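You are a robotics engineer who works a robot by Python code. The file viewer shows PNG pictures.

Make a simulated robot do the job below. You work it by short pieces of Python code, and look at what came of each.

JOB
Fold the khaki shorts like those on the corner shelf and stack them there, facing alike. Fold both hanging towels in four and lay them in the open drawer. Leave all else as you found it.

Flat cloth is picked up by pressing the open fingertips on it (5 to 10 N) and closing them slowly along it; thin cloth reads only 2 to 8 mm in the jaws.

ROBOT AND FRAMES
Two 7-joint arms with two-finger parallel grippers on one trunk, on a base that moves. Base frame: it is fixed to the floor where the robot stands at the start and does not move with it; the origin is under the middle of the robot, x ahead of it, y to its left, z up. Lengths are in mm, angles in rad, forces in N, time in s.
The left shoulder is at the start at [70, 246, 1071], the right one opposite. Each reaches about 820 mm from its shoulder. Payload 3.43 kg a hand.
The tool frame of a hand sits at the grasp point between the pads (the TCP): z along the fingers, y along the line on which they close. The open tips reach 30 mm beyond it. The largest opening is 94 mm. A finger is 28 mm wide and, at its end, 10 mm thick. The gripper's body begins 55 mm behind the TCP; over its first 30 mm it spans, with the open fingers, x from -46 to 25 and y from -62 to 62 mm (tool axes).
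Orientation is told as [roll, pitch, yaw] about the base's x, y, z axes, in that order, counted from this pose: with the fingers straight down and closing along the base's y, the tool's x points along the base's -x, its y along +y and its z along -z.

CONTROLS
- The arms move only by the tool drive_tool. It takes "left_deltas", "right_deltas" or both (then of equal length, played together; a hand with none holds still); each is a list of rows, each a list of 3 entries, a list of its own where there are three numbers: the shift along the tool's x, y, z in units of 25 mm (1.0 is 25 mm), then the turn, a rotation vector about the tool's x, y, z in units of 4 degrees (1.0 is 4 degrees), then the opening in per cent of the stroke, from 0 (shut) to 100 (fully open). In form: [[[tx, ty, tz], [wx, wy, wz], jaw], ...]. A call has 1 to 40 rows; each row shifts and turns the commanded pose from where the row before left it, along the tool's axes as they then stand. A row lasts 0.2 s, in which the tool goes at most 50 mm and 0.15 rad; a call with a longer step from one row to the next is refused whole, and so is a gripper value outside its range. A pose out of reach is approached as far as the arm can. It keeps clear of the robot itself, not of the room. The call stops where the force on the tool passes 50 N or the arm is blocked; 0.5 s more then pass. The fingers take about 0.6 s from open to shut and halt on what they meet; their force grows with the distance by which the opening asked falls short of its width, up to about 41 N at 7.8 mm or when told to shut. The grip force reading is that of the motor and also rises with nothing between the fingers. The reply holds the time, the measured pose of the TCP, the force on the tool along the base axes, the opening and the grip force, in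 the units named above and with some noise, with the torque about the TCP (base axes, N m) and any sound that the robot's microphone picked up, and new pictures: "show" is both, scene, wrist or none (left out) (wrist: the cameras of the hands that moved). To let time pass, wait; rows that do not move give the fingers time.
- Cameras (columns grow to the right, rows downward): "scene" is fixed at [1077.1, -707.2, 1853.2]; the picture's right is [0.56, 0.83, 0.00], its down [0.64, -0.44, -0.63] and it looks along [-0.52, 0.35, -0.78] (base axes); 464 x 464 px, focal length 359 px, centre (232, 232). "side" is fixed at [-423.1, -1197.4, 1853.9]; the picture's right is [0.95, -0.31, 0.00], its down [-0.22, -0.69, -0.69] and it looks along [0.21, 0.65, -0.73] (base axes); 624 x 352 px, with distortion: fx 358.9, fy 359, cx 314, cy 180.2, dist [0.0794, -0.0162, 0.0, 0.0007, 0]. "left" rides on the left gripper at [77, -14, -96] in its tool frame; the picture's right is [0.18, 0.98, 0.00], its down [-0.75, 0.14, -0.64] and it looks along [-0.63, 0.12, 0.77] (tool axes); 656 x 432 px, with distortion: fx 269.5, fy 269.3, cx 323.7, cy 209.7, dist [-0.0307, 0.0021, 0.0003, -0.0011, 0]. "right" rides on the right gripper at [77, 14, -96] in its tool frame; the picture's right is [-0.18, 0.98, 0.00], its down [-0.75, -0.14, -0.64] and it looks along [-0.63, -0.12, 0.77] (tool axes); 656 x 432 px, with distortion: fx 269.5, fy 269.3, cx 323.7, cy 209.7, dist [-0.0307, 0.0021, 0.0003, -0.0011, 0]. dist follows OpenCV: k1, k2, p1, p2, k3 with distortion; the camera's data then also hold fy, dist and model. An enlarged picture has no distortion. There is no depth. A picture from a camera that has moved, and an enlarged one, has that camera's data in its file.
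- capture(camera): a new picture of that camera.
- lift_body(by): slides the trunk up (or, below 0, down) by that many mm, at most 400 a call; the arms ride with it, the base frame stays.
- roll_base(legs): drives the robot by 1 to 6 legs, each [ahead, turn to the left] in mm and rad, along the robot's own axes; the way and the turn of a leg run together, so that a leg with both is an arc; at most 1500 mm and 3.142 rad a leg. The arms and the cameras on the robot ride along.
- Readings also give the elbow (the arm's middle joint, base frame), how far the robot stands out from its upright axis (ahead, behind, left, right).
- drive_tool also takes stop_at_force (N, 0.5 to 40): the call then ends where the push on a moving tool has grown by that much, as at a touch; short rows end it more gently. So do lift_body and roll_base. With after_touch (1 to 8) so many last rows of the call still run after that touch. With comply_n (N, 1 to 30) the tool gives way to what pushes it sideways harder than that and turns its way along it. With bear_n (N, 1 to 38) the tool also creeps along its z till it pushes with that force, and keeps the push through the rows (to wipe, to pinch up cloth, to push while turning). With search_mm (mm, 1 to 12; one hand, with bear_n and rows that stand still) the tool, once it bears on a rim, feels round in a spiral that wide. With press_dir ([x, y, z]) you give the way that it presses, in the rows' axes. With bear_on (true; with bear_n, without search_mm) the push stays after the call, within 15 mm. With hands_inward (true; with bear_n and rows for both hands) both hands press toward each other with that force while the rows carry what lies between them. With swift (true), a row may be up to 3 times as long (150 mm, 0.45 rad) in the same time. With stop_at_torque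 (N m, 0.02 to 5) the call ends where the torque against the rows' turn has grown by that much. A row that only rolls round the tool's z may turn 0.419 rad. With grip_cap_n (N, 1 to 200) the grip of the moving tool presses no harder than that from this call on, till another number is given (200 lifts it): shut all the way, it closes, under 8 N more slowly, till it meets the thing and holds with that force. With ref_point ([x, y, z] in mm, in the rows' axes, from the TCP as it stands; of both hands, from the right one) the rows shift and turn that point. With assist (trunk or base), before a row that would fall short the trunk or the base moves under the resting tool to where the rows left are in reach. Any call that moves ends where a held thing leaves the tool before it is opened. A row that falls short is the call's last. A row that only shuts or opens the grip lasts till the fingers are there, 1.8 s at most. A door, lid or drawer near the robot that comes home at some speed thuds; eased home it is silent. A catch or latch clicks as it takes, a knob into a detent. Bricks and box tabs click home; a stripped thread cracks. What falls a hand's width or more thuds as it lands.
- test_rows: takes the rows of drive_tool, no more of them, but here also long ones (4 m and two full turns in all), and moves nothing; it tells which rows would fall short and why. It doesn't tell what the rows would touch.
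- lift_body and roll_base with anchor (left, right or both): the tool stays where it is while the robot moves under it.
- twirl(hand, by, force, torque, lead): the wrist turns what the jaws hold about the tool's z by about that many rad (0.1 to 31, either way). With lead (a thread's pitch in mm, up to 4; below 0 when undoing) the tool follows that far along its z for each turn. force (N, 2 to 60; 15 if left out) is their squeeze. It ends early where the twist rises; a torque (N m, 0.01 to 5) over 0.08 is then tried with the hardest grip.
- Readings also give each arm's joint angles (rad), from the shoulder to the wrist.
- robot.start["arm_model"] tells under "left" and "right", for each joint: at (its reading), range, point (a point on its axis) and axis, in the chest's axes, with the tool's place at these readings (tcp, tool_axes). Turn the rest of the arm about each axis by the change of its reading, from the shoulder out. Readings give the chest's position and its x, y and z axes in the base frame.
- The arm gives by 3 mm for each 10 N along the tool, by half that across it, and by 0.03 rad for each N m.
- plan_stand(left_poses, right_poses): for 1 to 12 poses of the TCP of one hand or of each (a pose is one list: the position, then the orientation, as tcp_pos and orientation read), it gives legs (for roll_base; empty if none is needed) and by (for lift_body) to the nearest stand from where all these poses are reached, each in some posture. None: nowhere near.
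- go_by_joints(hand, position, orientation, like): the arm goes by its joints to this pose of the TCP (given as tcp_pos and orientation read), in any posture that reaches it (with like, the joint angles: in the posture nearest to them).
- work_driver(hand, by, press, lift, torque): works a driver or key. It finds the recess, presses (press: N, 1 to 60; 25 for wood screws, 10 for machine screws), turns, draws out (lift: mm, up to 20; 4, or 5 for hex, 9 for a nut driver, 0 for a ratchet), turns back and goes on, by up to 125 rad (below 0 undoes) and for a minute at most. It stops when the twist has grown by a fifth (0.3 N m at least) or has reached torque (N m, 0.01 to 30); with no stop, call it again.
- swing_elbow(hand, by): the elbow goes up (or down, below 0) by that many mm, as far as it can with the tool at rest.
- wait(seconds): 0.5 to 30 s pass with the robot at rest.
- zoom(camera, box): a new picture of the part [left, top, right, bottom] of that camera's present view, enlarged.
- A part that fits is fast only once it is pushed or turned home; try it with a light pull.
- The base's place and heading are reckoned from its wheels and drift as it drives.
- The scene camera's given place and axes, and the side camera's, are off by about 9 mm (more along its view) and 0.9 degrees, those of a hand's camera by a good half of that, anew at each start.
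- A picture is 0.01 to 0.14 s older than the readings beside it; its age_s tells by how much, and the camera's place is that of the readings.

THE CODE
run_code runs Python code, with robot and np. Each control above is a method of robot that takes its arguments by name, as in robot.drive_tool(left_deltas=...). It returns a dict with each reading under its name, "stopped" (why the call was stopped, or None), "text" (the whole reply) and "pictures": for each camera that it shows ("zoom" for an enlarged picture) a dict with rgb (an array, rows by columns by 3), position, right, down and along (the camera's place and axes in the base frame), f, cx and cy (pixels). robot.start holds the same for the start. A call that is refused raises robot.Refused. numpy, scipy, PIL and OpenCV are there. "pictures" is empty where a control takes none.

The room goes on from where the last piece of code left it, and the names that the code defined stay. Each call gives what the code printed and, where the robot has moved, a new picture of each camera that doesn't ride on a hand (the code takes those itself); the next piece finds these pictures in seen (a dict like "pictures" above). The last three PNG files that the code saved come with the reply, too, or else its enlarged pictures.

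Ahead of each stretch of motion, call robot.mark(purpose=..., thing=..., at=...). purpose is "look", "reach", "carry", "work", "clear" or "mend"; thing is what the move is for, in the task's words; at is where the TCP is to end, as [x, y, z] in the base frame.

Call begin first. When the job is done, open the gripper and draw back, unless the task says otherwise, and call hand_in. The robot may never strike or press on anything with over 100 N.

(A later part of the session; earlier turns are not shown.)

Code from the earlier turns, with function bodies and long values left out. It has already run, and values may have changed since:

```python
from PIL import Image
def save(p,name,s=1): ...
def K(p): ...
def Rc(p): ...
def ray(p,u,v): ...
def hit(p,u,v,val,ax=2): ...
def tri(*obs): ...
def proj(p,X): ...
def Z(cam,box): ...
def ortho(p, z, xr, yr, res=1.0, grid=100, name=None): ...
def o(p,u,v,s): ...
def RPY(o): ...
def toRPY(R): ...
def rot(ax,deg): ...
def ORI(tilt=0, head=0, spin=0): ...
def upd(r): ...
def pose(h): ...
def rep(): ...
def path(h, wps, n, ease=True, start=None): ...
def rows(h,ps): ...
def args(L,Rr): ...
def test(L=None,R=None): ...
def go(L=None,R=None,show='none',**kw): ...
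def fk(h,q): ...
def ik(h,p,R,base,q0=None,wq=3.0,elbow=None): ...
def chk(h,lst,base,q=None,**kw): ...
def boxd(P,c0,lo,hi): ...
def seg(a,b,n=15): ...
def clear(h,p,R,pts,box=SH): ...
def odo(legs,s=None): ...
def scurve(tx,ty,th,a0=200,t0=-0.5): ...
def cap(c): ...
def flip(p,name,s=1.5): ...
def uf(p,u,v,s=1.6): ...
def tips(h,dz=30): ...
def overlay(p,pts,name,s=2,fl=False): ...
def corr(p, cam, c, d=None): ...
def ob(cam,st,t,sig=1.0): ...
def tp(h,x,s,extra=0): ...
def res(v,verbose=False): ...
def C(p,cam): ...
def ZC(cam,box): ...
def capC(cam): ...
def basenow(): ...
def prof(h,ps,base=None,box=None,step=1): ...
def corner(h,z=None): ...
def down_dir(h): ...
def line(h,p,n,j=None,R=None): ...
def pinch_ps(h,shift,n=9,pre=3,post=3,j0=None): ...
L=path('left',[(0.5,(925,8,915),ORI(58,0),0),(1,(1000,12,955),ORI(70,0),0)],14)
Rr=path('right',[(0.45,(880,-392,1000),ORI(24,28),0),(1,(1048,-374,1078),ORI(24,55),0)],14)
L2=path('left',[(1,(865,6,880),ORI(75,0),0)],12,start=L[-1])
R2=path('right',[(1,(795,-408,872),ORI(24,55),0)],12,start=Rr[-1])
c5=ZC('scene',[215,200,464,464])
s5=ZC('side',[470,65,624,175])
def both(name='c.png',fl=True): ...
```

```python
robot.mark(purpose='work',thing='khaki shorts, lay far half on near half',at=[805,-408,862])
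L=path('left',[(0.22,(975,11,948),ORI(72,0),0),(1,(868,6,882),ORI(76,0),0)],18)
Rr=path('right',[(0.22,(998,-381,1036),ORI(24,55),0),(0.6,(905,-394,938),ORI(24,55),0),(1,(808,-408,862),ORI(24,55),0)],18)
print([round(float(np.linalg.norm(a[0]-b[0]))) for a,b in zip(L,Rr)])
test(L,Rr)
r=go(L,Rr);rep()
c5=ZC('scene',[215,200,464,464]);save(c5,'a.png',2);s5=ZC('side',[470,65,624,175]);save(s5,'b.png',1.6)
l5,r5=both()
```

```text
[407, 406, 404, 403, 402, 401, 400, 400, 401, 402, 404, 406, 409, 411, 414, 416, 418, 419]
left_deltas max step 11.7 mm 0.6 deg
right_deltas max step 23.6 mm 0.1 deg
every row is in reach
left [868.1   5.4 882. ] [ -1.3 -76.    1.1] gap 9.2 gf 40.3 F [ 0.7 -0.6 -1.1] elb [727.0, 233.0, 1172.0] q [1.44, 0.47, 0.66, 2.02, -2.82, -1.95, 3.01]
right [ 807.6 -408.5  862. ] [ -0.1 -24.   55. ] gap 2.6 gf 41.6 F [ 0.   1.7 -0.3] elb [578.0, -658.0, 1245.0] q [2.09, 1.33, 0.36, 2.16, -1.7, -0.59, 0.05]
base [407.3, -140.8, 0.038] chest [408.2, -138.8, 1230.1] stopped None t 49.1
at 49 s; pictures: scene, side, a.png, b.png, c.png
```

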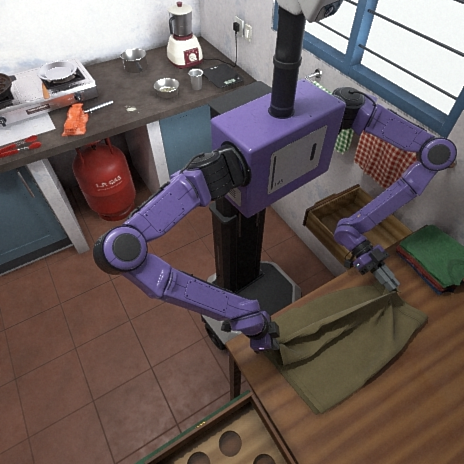

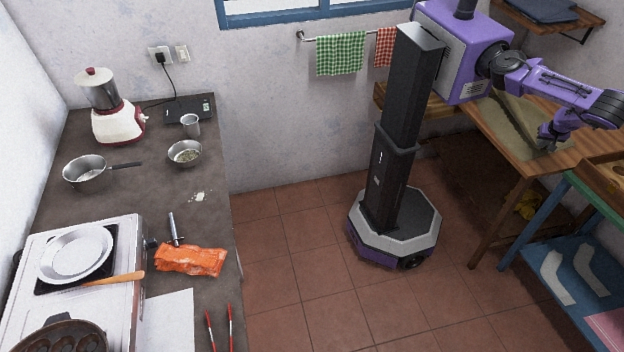

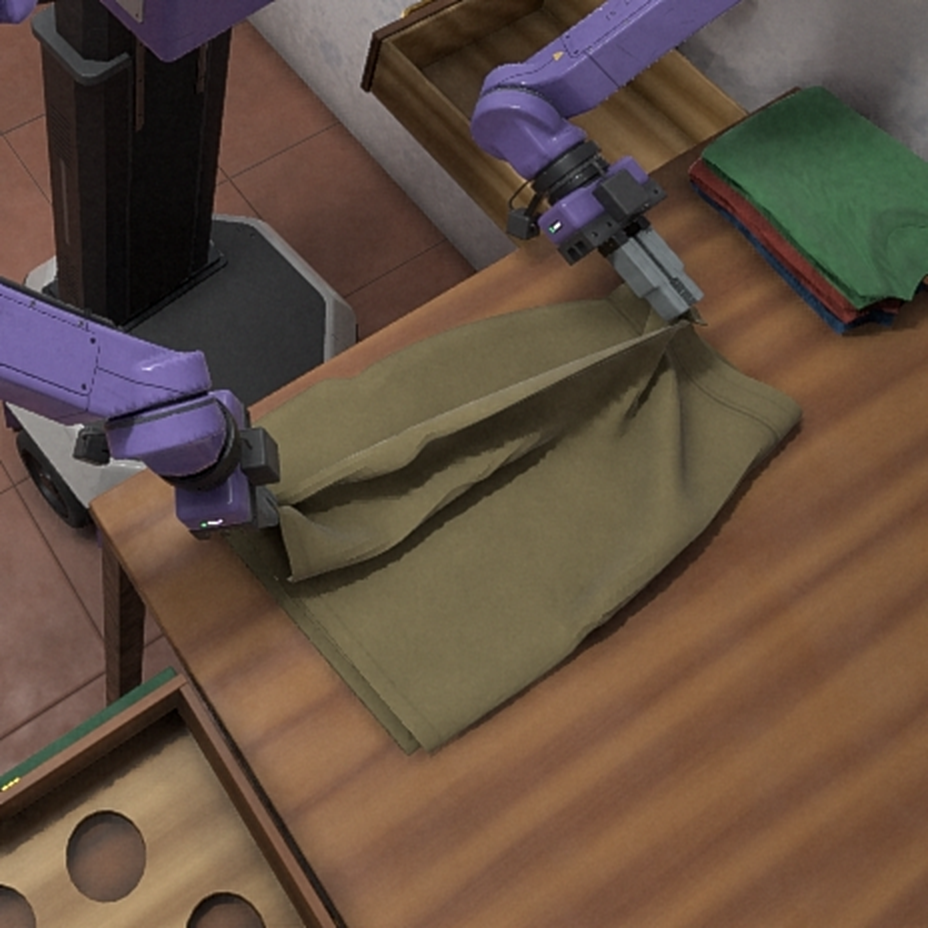

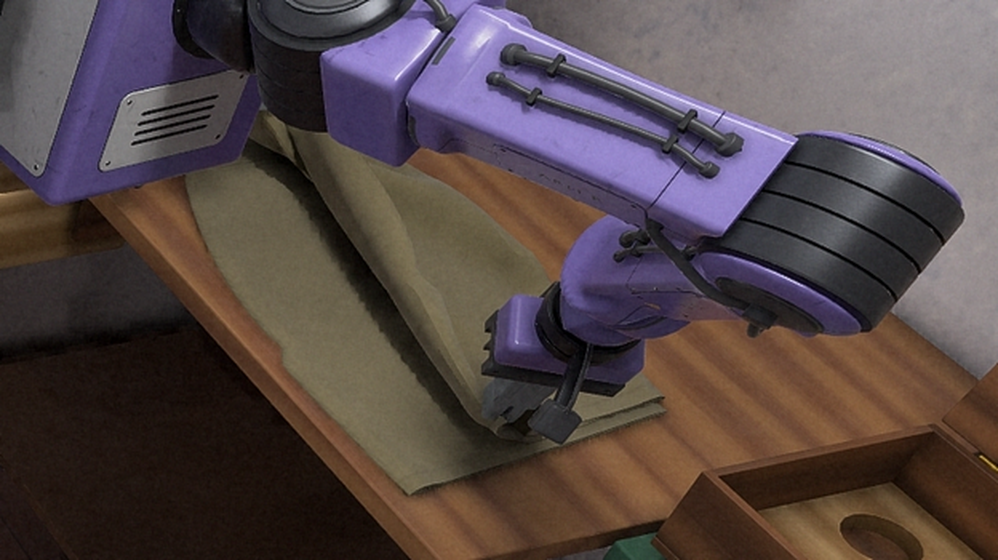

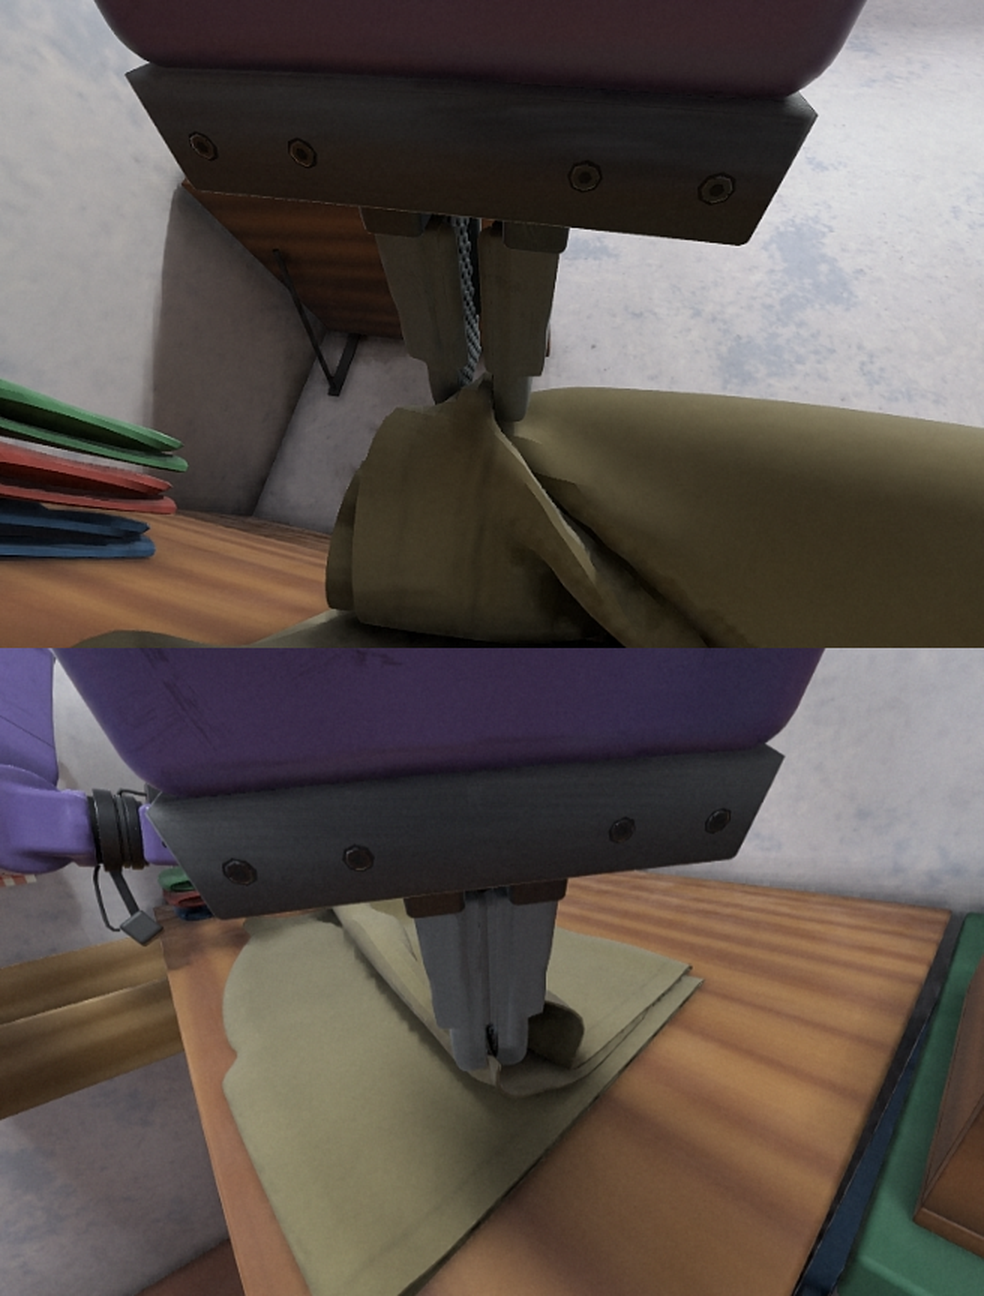

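```python
print('inner top corner',hit(*o(c5,430,750,2),792),'fold waist',hit(*o(c5,802,412,2),795),'fold mid',hit(*o(c5,700,540,2),795))
robot.mark(purpose='work',thing='khaki shorts, lay far half on near half',at=[762,-412,835])
L=path('left',[(1,(850,8,840),ORI(60,0),0)],8)
Rr=path('right',[(1,(762,-413,836),ORI(24,55),0)],8)
print([round(float(np.linalg.norm(a[0]-b[0]))) for a,b in zip(L,Rr)])
test(L,Rr)
r=go(L,Rr);rep()
c5=ZC('scene',[215,230,449,440]);save(c5,'a.png',2);s5=ZC('side',[470,65,624,175]);save(s5,'b.png',1.6)
l5,r5=both()
```

```text
inner top corner [1019.2 -394.9  792. ] fold waist [1010.8   65.4  795. ] fold mid [1033.  -100.9  795. ]
[419, 421, 422, 424, 426, 428, 429, 430]
left_deltas max step 7.0 mm 2.4 deg
right_deltas max step 8.0 mm 0.0 deg
every row is in reach
left [849.3   7.4 839.8] [  0.3 -60.1  -0.1] gap 9.2 gf 40.2 F [ 0.2 -3.2 -1.6] elb [732.0, 227.0, 1184.0] q [1.49, 0.44, 0.63, 2.04, -2.71, -1.69, 2.91]
right [ 762.4 -412.2  836.1] [ -0.1 -24.2  54.9] gap 2.6 gf 40.7 F [ 0.6  3.9 -0.3] elb [542.0, -668.0, 1222.0] q [2.06, 1.47, 0.28, 2.22, -1.92, -0.58, 0.1]
base [407.3, -140.8, 0.038] chest [408.2, -138.8, 1230.2] stopped None t 51.1
at 51 s; pictures: scene, side, a.png, b.png, c.png
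```

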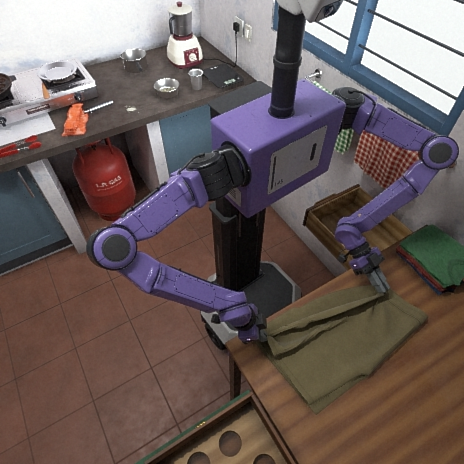

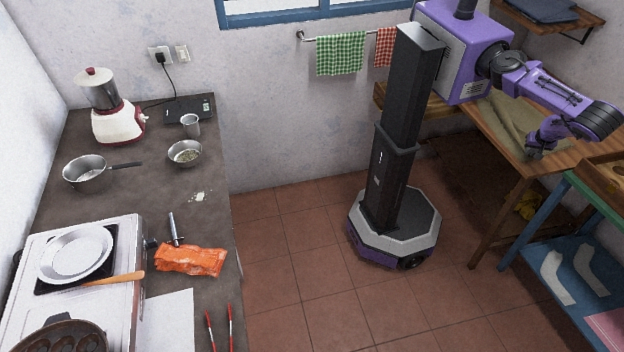

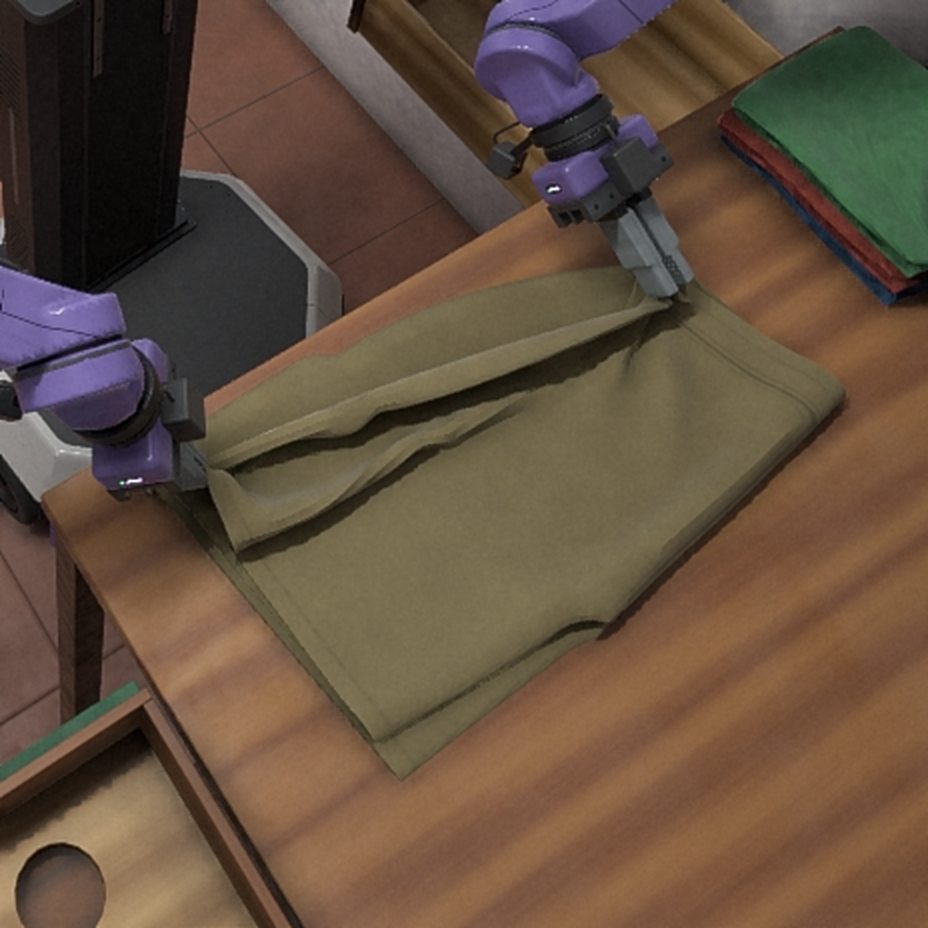

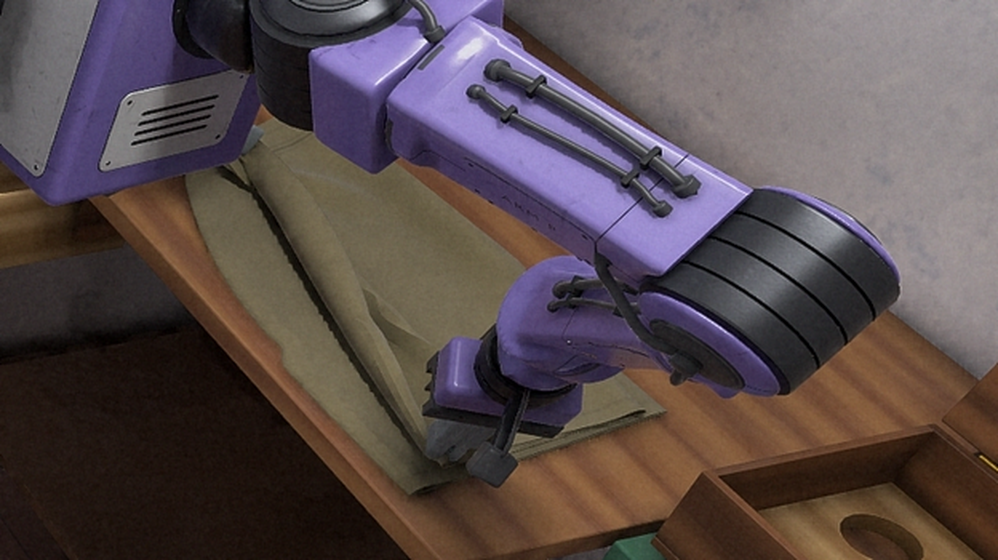

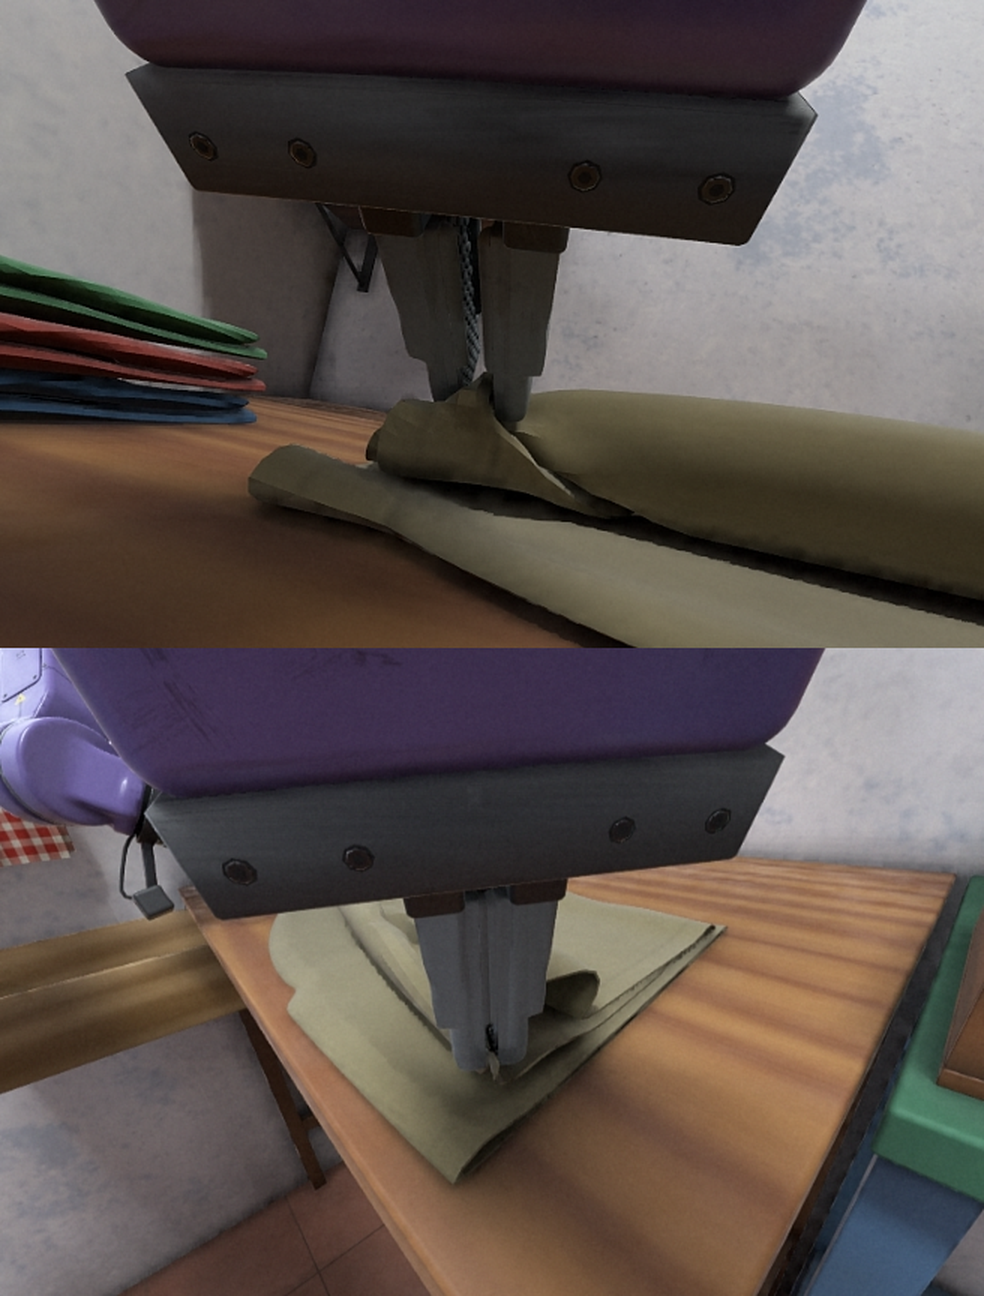

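```python
robot.mark(purpose='clear',thing='khaki shorts',at=[745,-425,900])
L=path('left',[(0.35,(846,5,841),None,40),(1,(820,5,900),ORI(48,0),60)],10)
Rr=path('right',[(0.35,(760,-410,837),None,40),(1,(752,-422,900),ORI(20,40),60)],10)
r=go(L,Rr);rep()
def look(name='a.png',z=790,xr=(650,1150),yr=(-520,200),res=0.8):
    c=ZC('scene',[215,230,449,464]);ortho(c,z,xr,yr,res,grid=50,name=name);return c
c5=look();s5=ZC('side',[470,65,624,175]);save(s5,'b.png',1.6)
l5,r5=both()
```

```text
left [820.4   5.7 899.8] [ -0.1 -48.1   0.1] gap 55.1 gf 0.0 F [ 1.4  0.1 -1.3] elb [722.0, 253.0, 1250.0] q [1.74, 0.55, 0.66, 2.31, -2.47, -1.55, 2.72]
right [ 751.8 -423.   899.9] [  0.1 -19.9  40.1] gap 55.4 gf 0.1 F [-0.3 -0.4 -1.3] elb [451.0, -666.0, 1175.0] q [2.08, 1.85, 0.51, 2.43, -1.81, -1.15, 0.38]
base [407.3, -140.8, 0.038] chest [408.2, -138.6, 1230.1] stopped None t 54.2
at 54 s; pictures: scene, side, a.png, b.png, c.png
```

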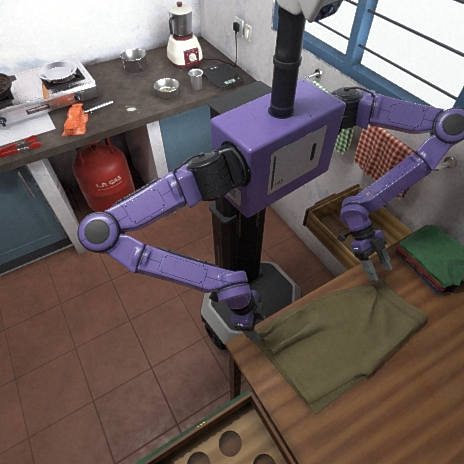

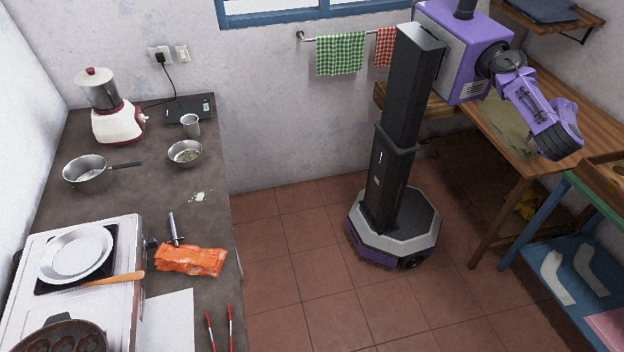

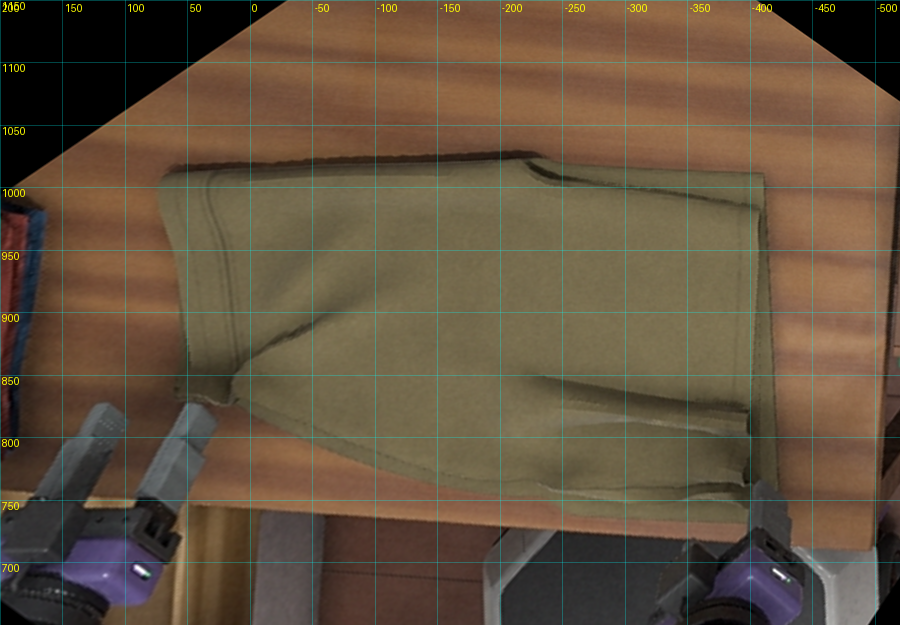

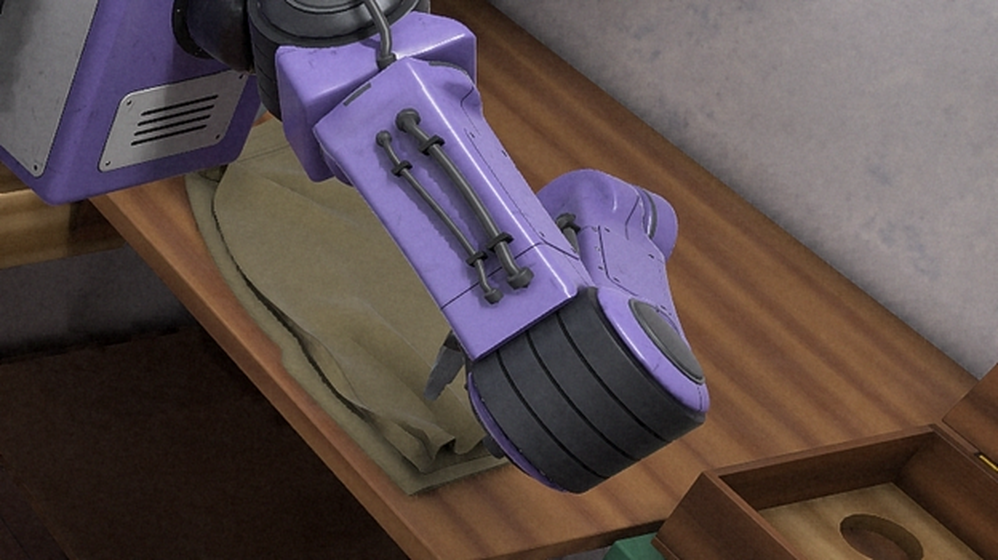

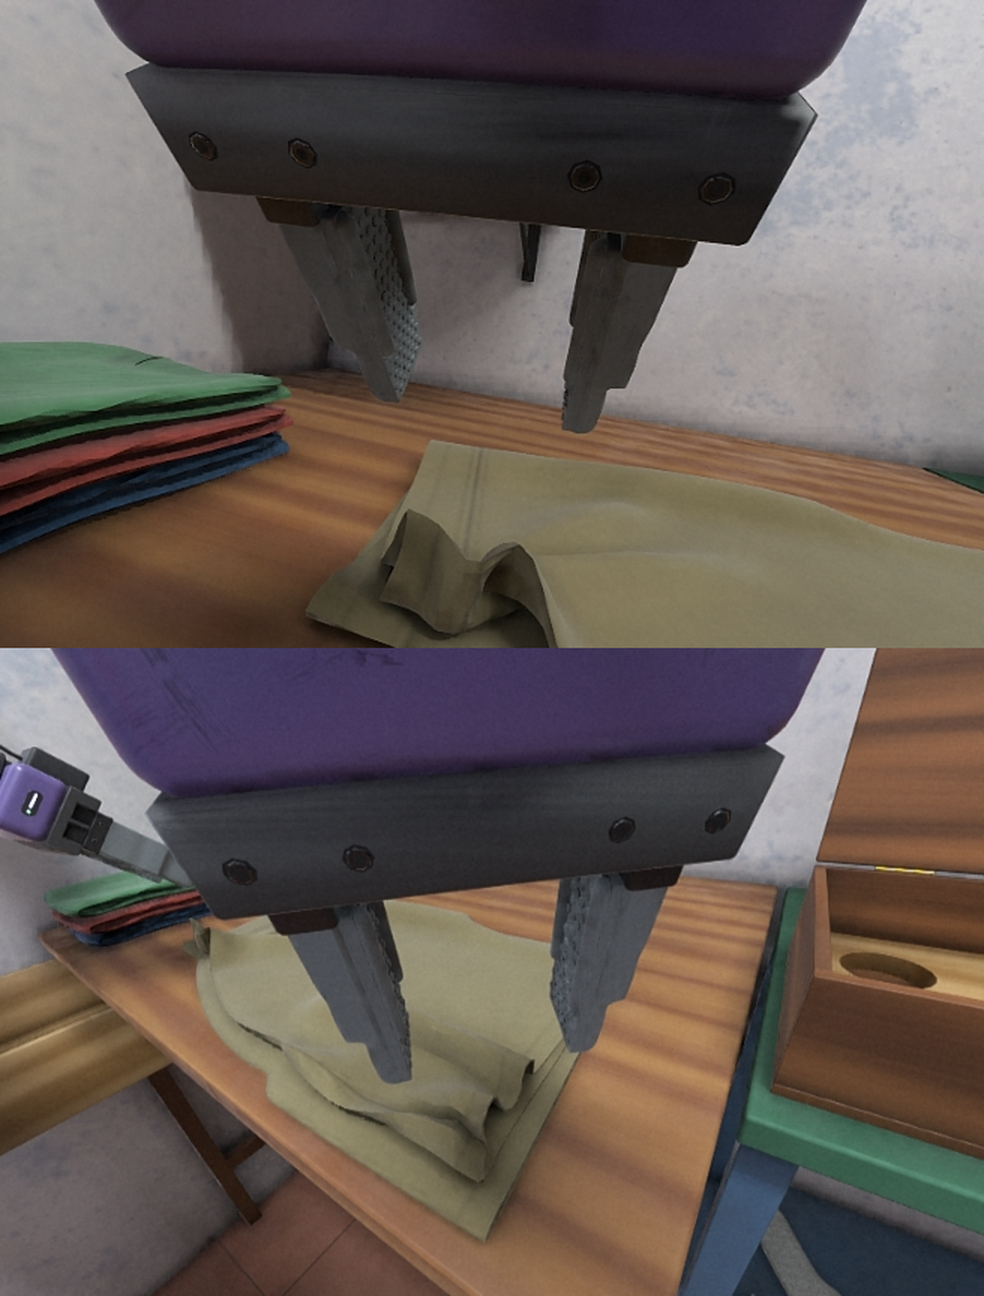

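```python
za=ZC('left',[240,0,480,158]);flip(za,'a.png',1.6)
zb=ZC('scene',[355,260,415,320]);save(zb,'b.png',2)
zc_=ZC('right',[270,20,480,200]);flip(zc_,'c.png',1.6)
```

```text
at 54 s; pictures: a.png, b.png, c.png
```

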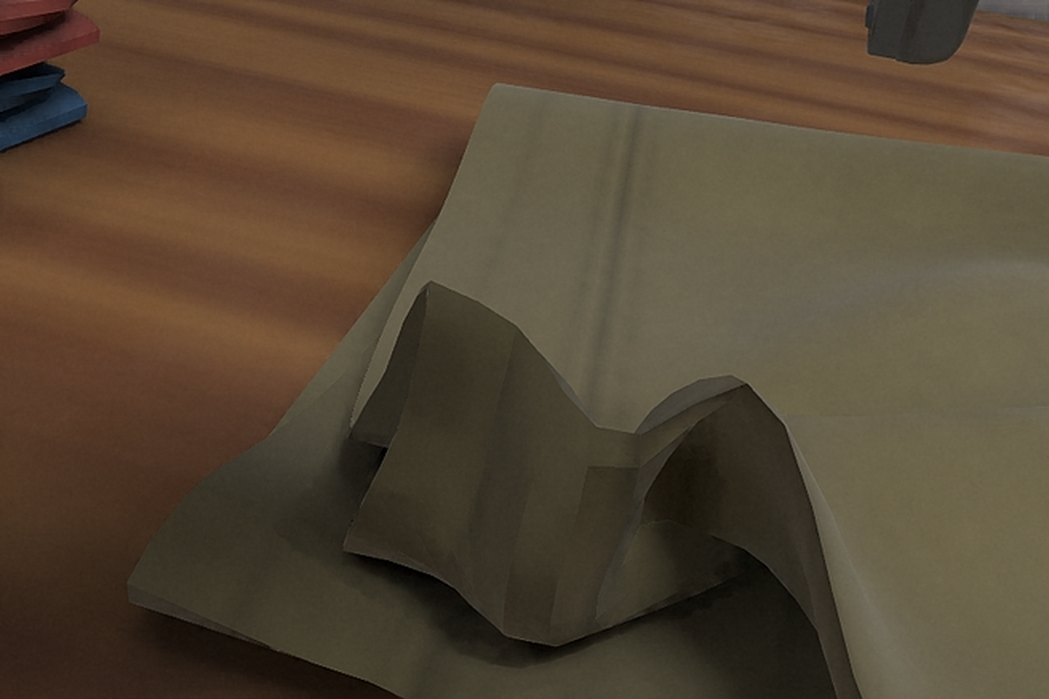

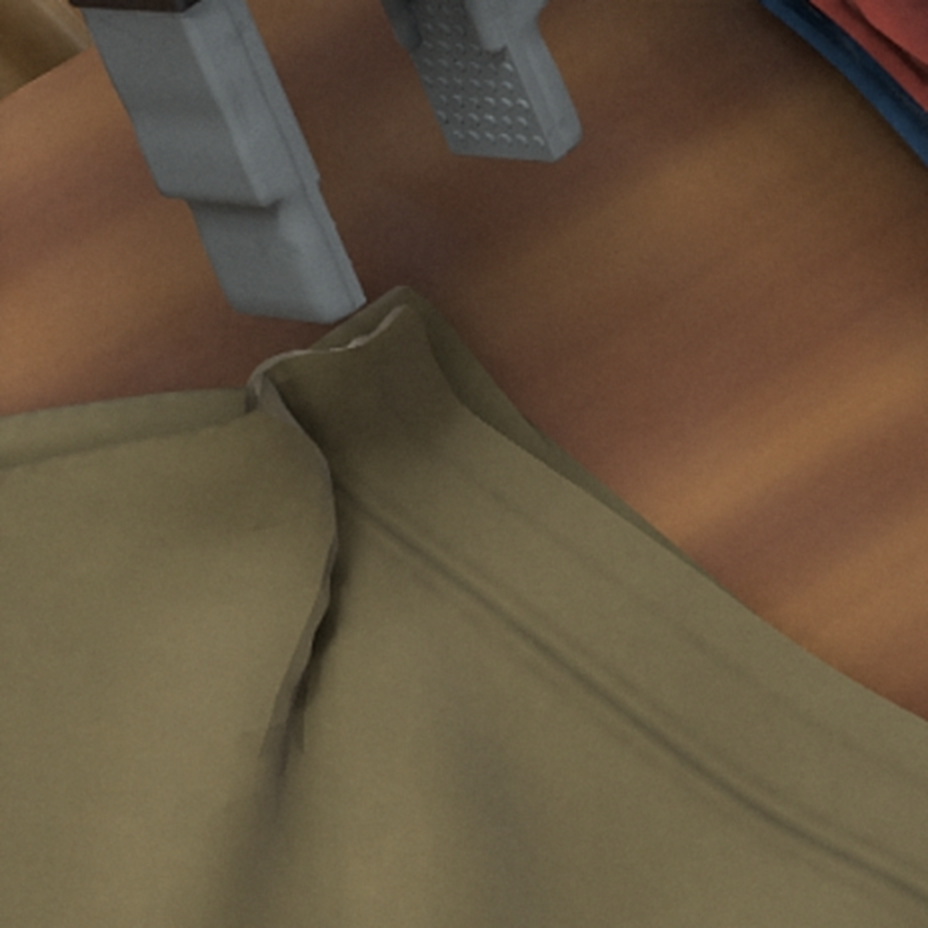

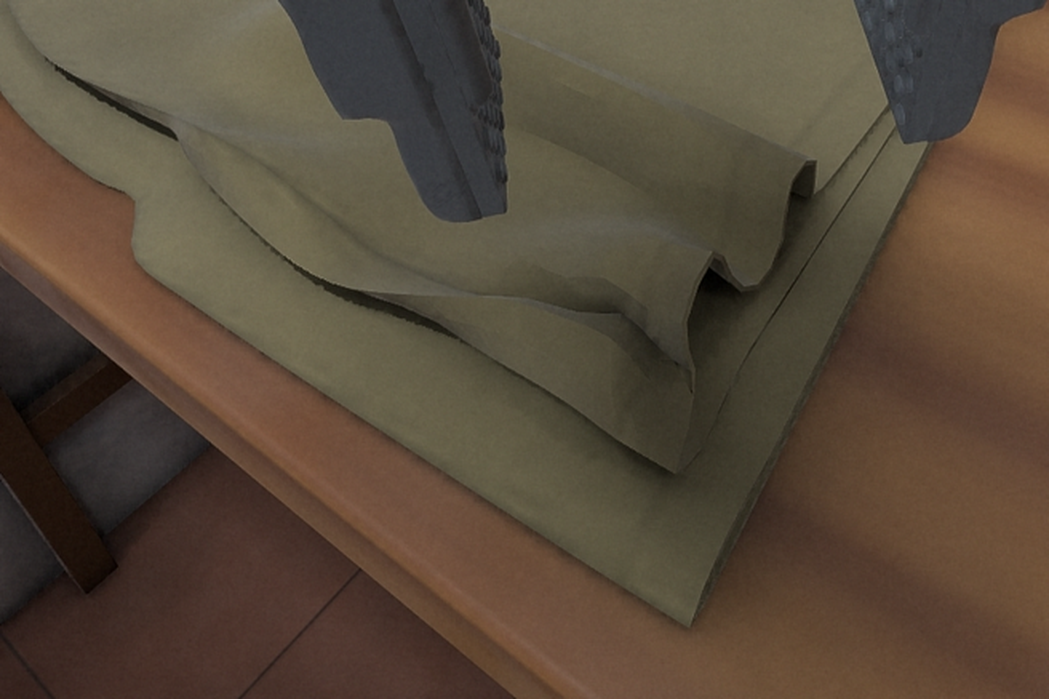

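```python
print('flap top',tri(uf(za,428,283),o(zb,405,306,2)),tri(uf(za,733,377),o(zb,332,480,2)))
robot.mark(purpose='work',thing='khaki shorts, smooth waist corner and hem',at=[800,28,824])
L=path('left',[(0.25,(875,24,880),ORI(46,0),22),(0.45,(893,26,826),ORI(46,0),22),(0.55,(880,27,824),None,22),(1,(800,32,823),None,22)],22)
Rr=path('right',[(0.25,(835,-378,872),ORI(20,25),30),(0.45,(862,-368,828),ORI(20,25),30),(0.55,(845,-369,826),None,30),(1,(722,-378,825),ORI(20,25),30)],22)
test(L,Rr)
r=go(L,Rr);rep()
c5=look();s5=ZC('side',[470,65,624,175]);save(s5,'b.png',1.6)
l5,r5=both()
```

```text
flap top (array([843.2,  29.4, 828.1]), [0.5, 0.5]) (array([859.5,  -9.8, 816.3]), [1.7, 1.7])
left_deltas max step 18.7 mm 0.4 deg
right_deltas max step 21.9 mm 3.1 deg
every row is in reach
left [800.4  32.8 822.4] [  0.4 -46.   -0.2] gap 21.1 gf 0.1 F [ 1.9  0.  -0.6] elb [716.0, 260.0, 1195.0] q [1.53, 0.57, 0.59, 2.17, -2.68, -1.5, 2.75]
right [ 722.1 -377.7  825.3] [  0.1 -19.9  25.1] gap 28.4 gf 0.2 F [ 0.2  0.  -0.5] elb [588.0, -655.0, 1216.0] q [1.7, 1.31, 0.49, 2.39, -2.51, -0.9, 1.42]
base [407.3, -140.8, 0.038] chest [408.2, -138.6, 1230.1] stopped None t 59.2
at 59 s; pictures: scene, side, a.png, b.png, c.png
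```

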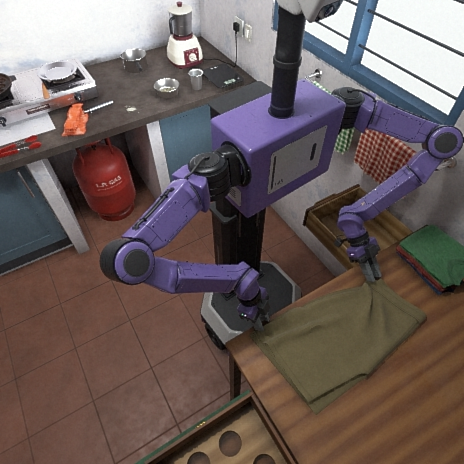

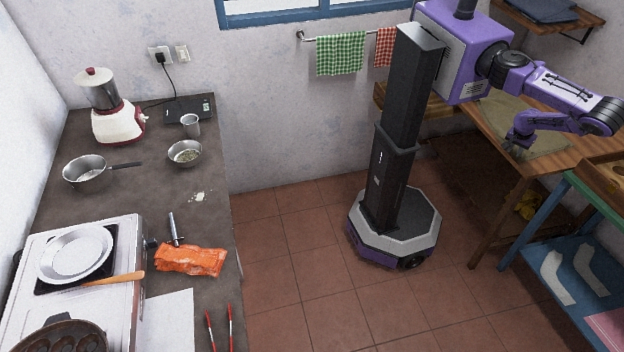

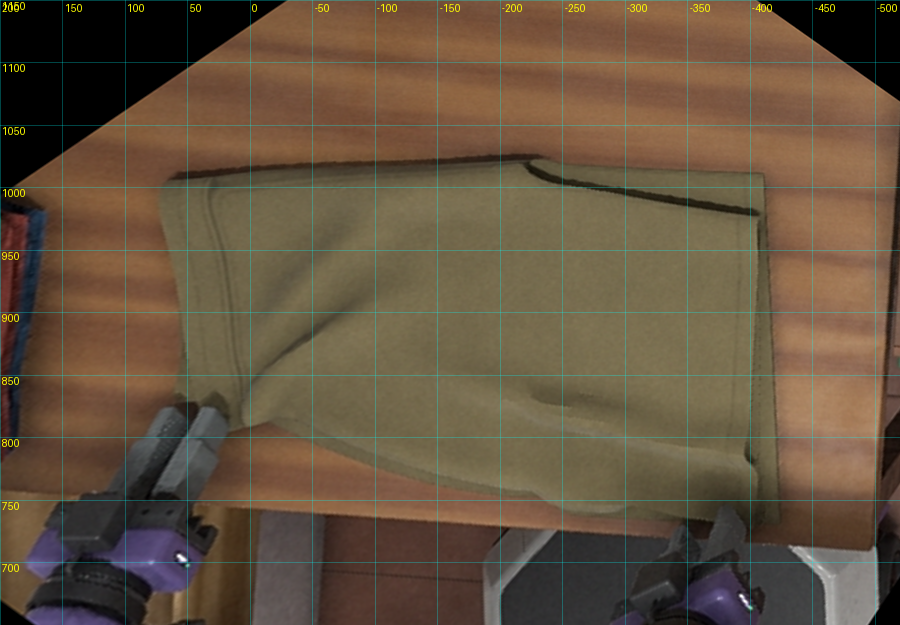

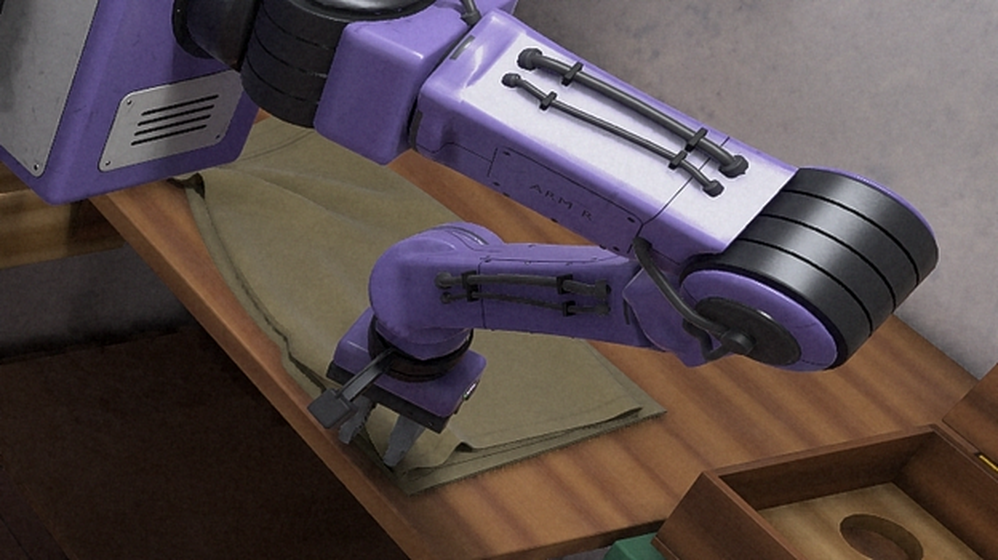

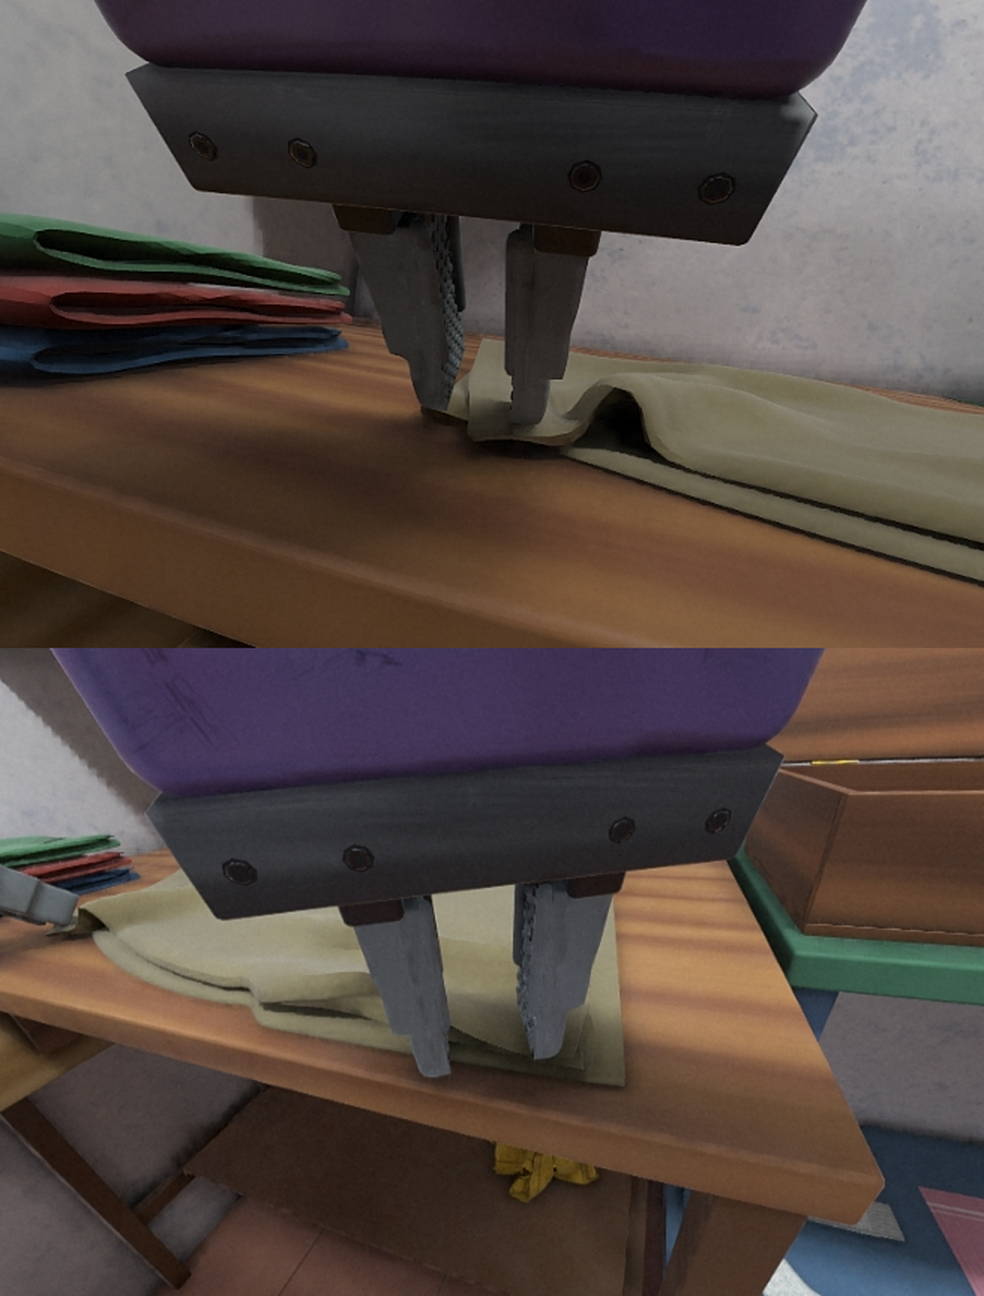

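```python
robot.mark(purpose='clear',thing='khaki shorts; left hand makes room and looks at the shelf stack',at=[880,22,1330])
L=path('left',[(0.15,(812,32,885),ORI(42,4),40),(0.5,(900,15,1080),ORI(30,20),70),(1,(885,22,1330),ORI(34,38),100)],20)
Rr=path('right',[(0.2,(728,-372,870),ORI(16,20),40),(1,(800,-170,900),ORI(0,0),50)],20)
prof('left',L,step=3)
test(L,Rr);
print('mast',hit(C(Z('scene',[190,200,290,300]),'scene'),0,0,0))
```

```text
[801.  33. 829.] err 0.0 [1.55, 0.57, 0.6, 2.19, -2.65, -1.5, 2.74] [ 715.  262. 1201.] [267.4 306.5 276.4 250.4]
   [814.  32. 892.] err 0.0 [1.75, 0.64, 0.67, 2.32, -2.39, -1.46, 2.62] [ 706.  278. 1250.] [265.9 267.9 226.  248.9]
   [863.  23. 984.] err 0.0 [1.98, 0.68, 0.87, 2.27, -1.87, -1.41, 2.38] [ 690.  282. 1308.] [215.4 198.4 137.5 251. ]
   [ 900.   15. 1080.] err 0.0 [2.14, 0.65, 1.04, 2.09, -1.36, -1.52, 2.2] [ 678.  273. 1350.] [177.7 160.7  88.9 269.7]
   [ 899.   15. 1168.] err 0.0 [2.32, 0.62, 1.1, 2.03, -1.07, -1.68, 2.24] [ 656.  263. 1392.] [223.1 206.1 100.  315.8]
   [ 895.   17. 1252.] err 0.0 [2.49, 0.56, 1.12, 1.9, -0.82, -1.84, 2.27] [ 632.  247. 1428.] [283.6 266.6 148.7 364.5]
   [ 887.   21. 1322.] err 0.0 [2.62, 0.5, 1.12, 1.76, -0.61, -1.99, 2.3] [ 609.  230. 1455.] [341.9 324.9 206.1 407.4]
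left_deltas max step 38.2 mm 3.2 deg
right_deltas max step 22.4 mm 1.8 deg
every row is in reach
mast [-559.6   50.     0. ]
at 59 s; pictures: scene, side, 124_zoom.png
```

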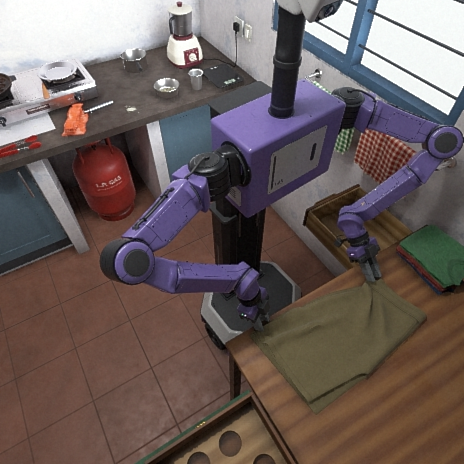

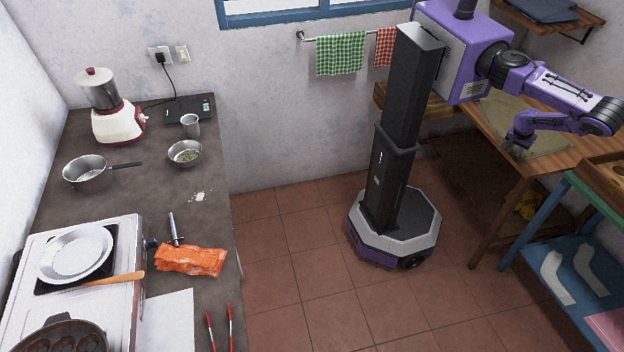

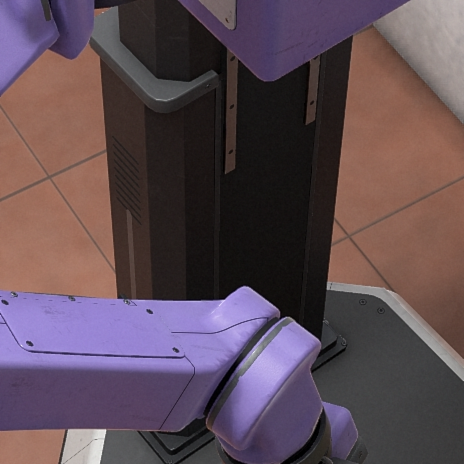

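```python
r=go(L,Rr);rep()
lA=capC('left');flip(lA,'a.png',1.6)
robot.mark(purpose='reach',thing='khaki shorts, waistband',at=[930,-165,900])
r=upd(robot.roll_base(legs=[[130,0]]));rep()
lB=capC('left');flip(lB,'b.png',1.6)
c5=look('c.png')
```

```text
left [ 885.8   22.7 1330.3] [ -0.1 -33.8  38. ] gap 94.1 gf 0.0 F [1.7 0.  0.2] elb [598.0, 223.0, 1466.0] q [2.68, 0.47, 1.06, 1.74, -0.58, -1.95, 2.26]
right [ 799.7 -169.7  899.9] [0. 0. 0.] gap 47.9 gf 0.1 F [-0.3  0.3 -0.2] elb [766.0, -457.0, 1261.0] q [1.74, 0.38, 0.99, 1.94, -1.27, -1.22, 1.89]
base [407.3, -140.8, 0.038] chest [408.1, -138.2, 1230.0] stopped None t 63.7
left [1010.8   25.9 1330.5] [ -0.1 -34.   37.9] gap 94.1 gf 0.0 F [ 1.2 -0.2  0. ] elb [725.0, 227.0, 1466.0] q [2.68, 0.47, 1.05, 1.75, -0.58, -1.95, 2.26]
right [ 925.  -166.4  900.2] [ 0.1 -0.1 -0.1] gap 47.9 gf 0.1 F [ 0.4  0.1 -0.6] elb [891.0, -454.0, 1261.0] q [1.74, 0.38, 0.99, 1.94, -1.27, -1.22, 1.9]
base [533.0, -130.0, 0.034] chest [533.1, -133.9, 1230.1] stopped None t 65.7
at 66 s; pictures: scene, side, a.png, b.png, c.png
```

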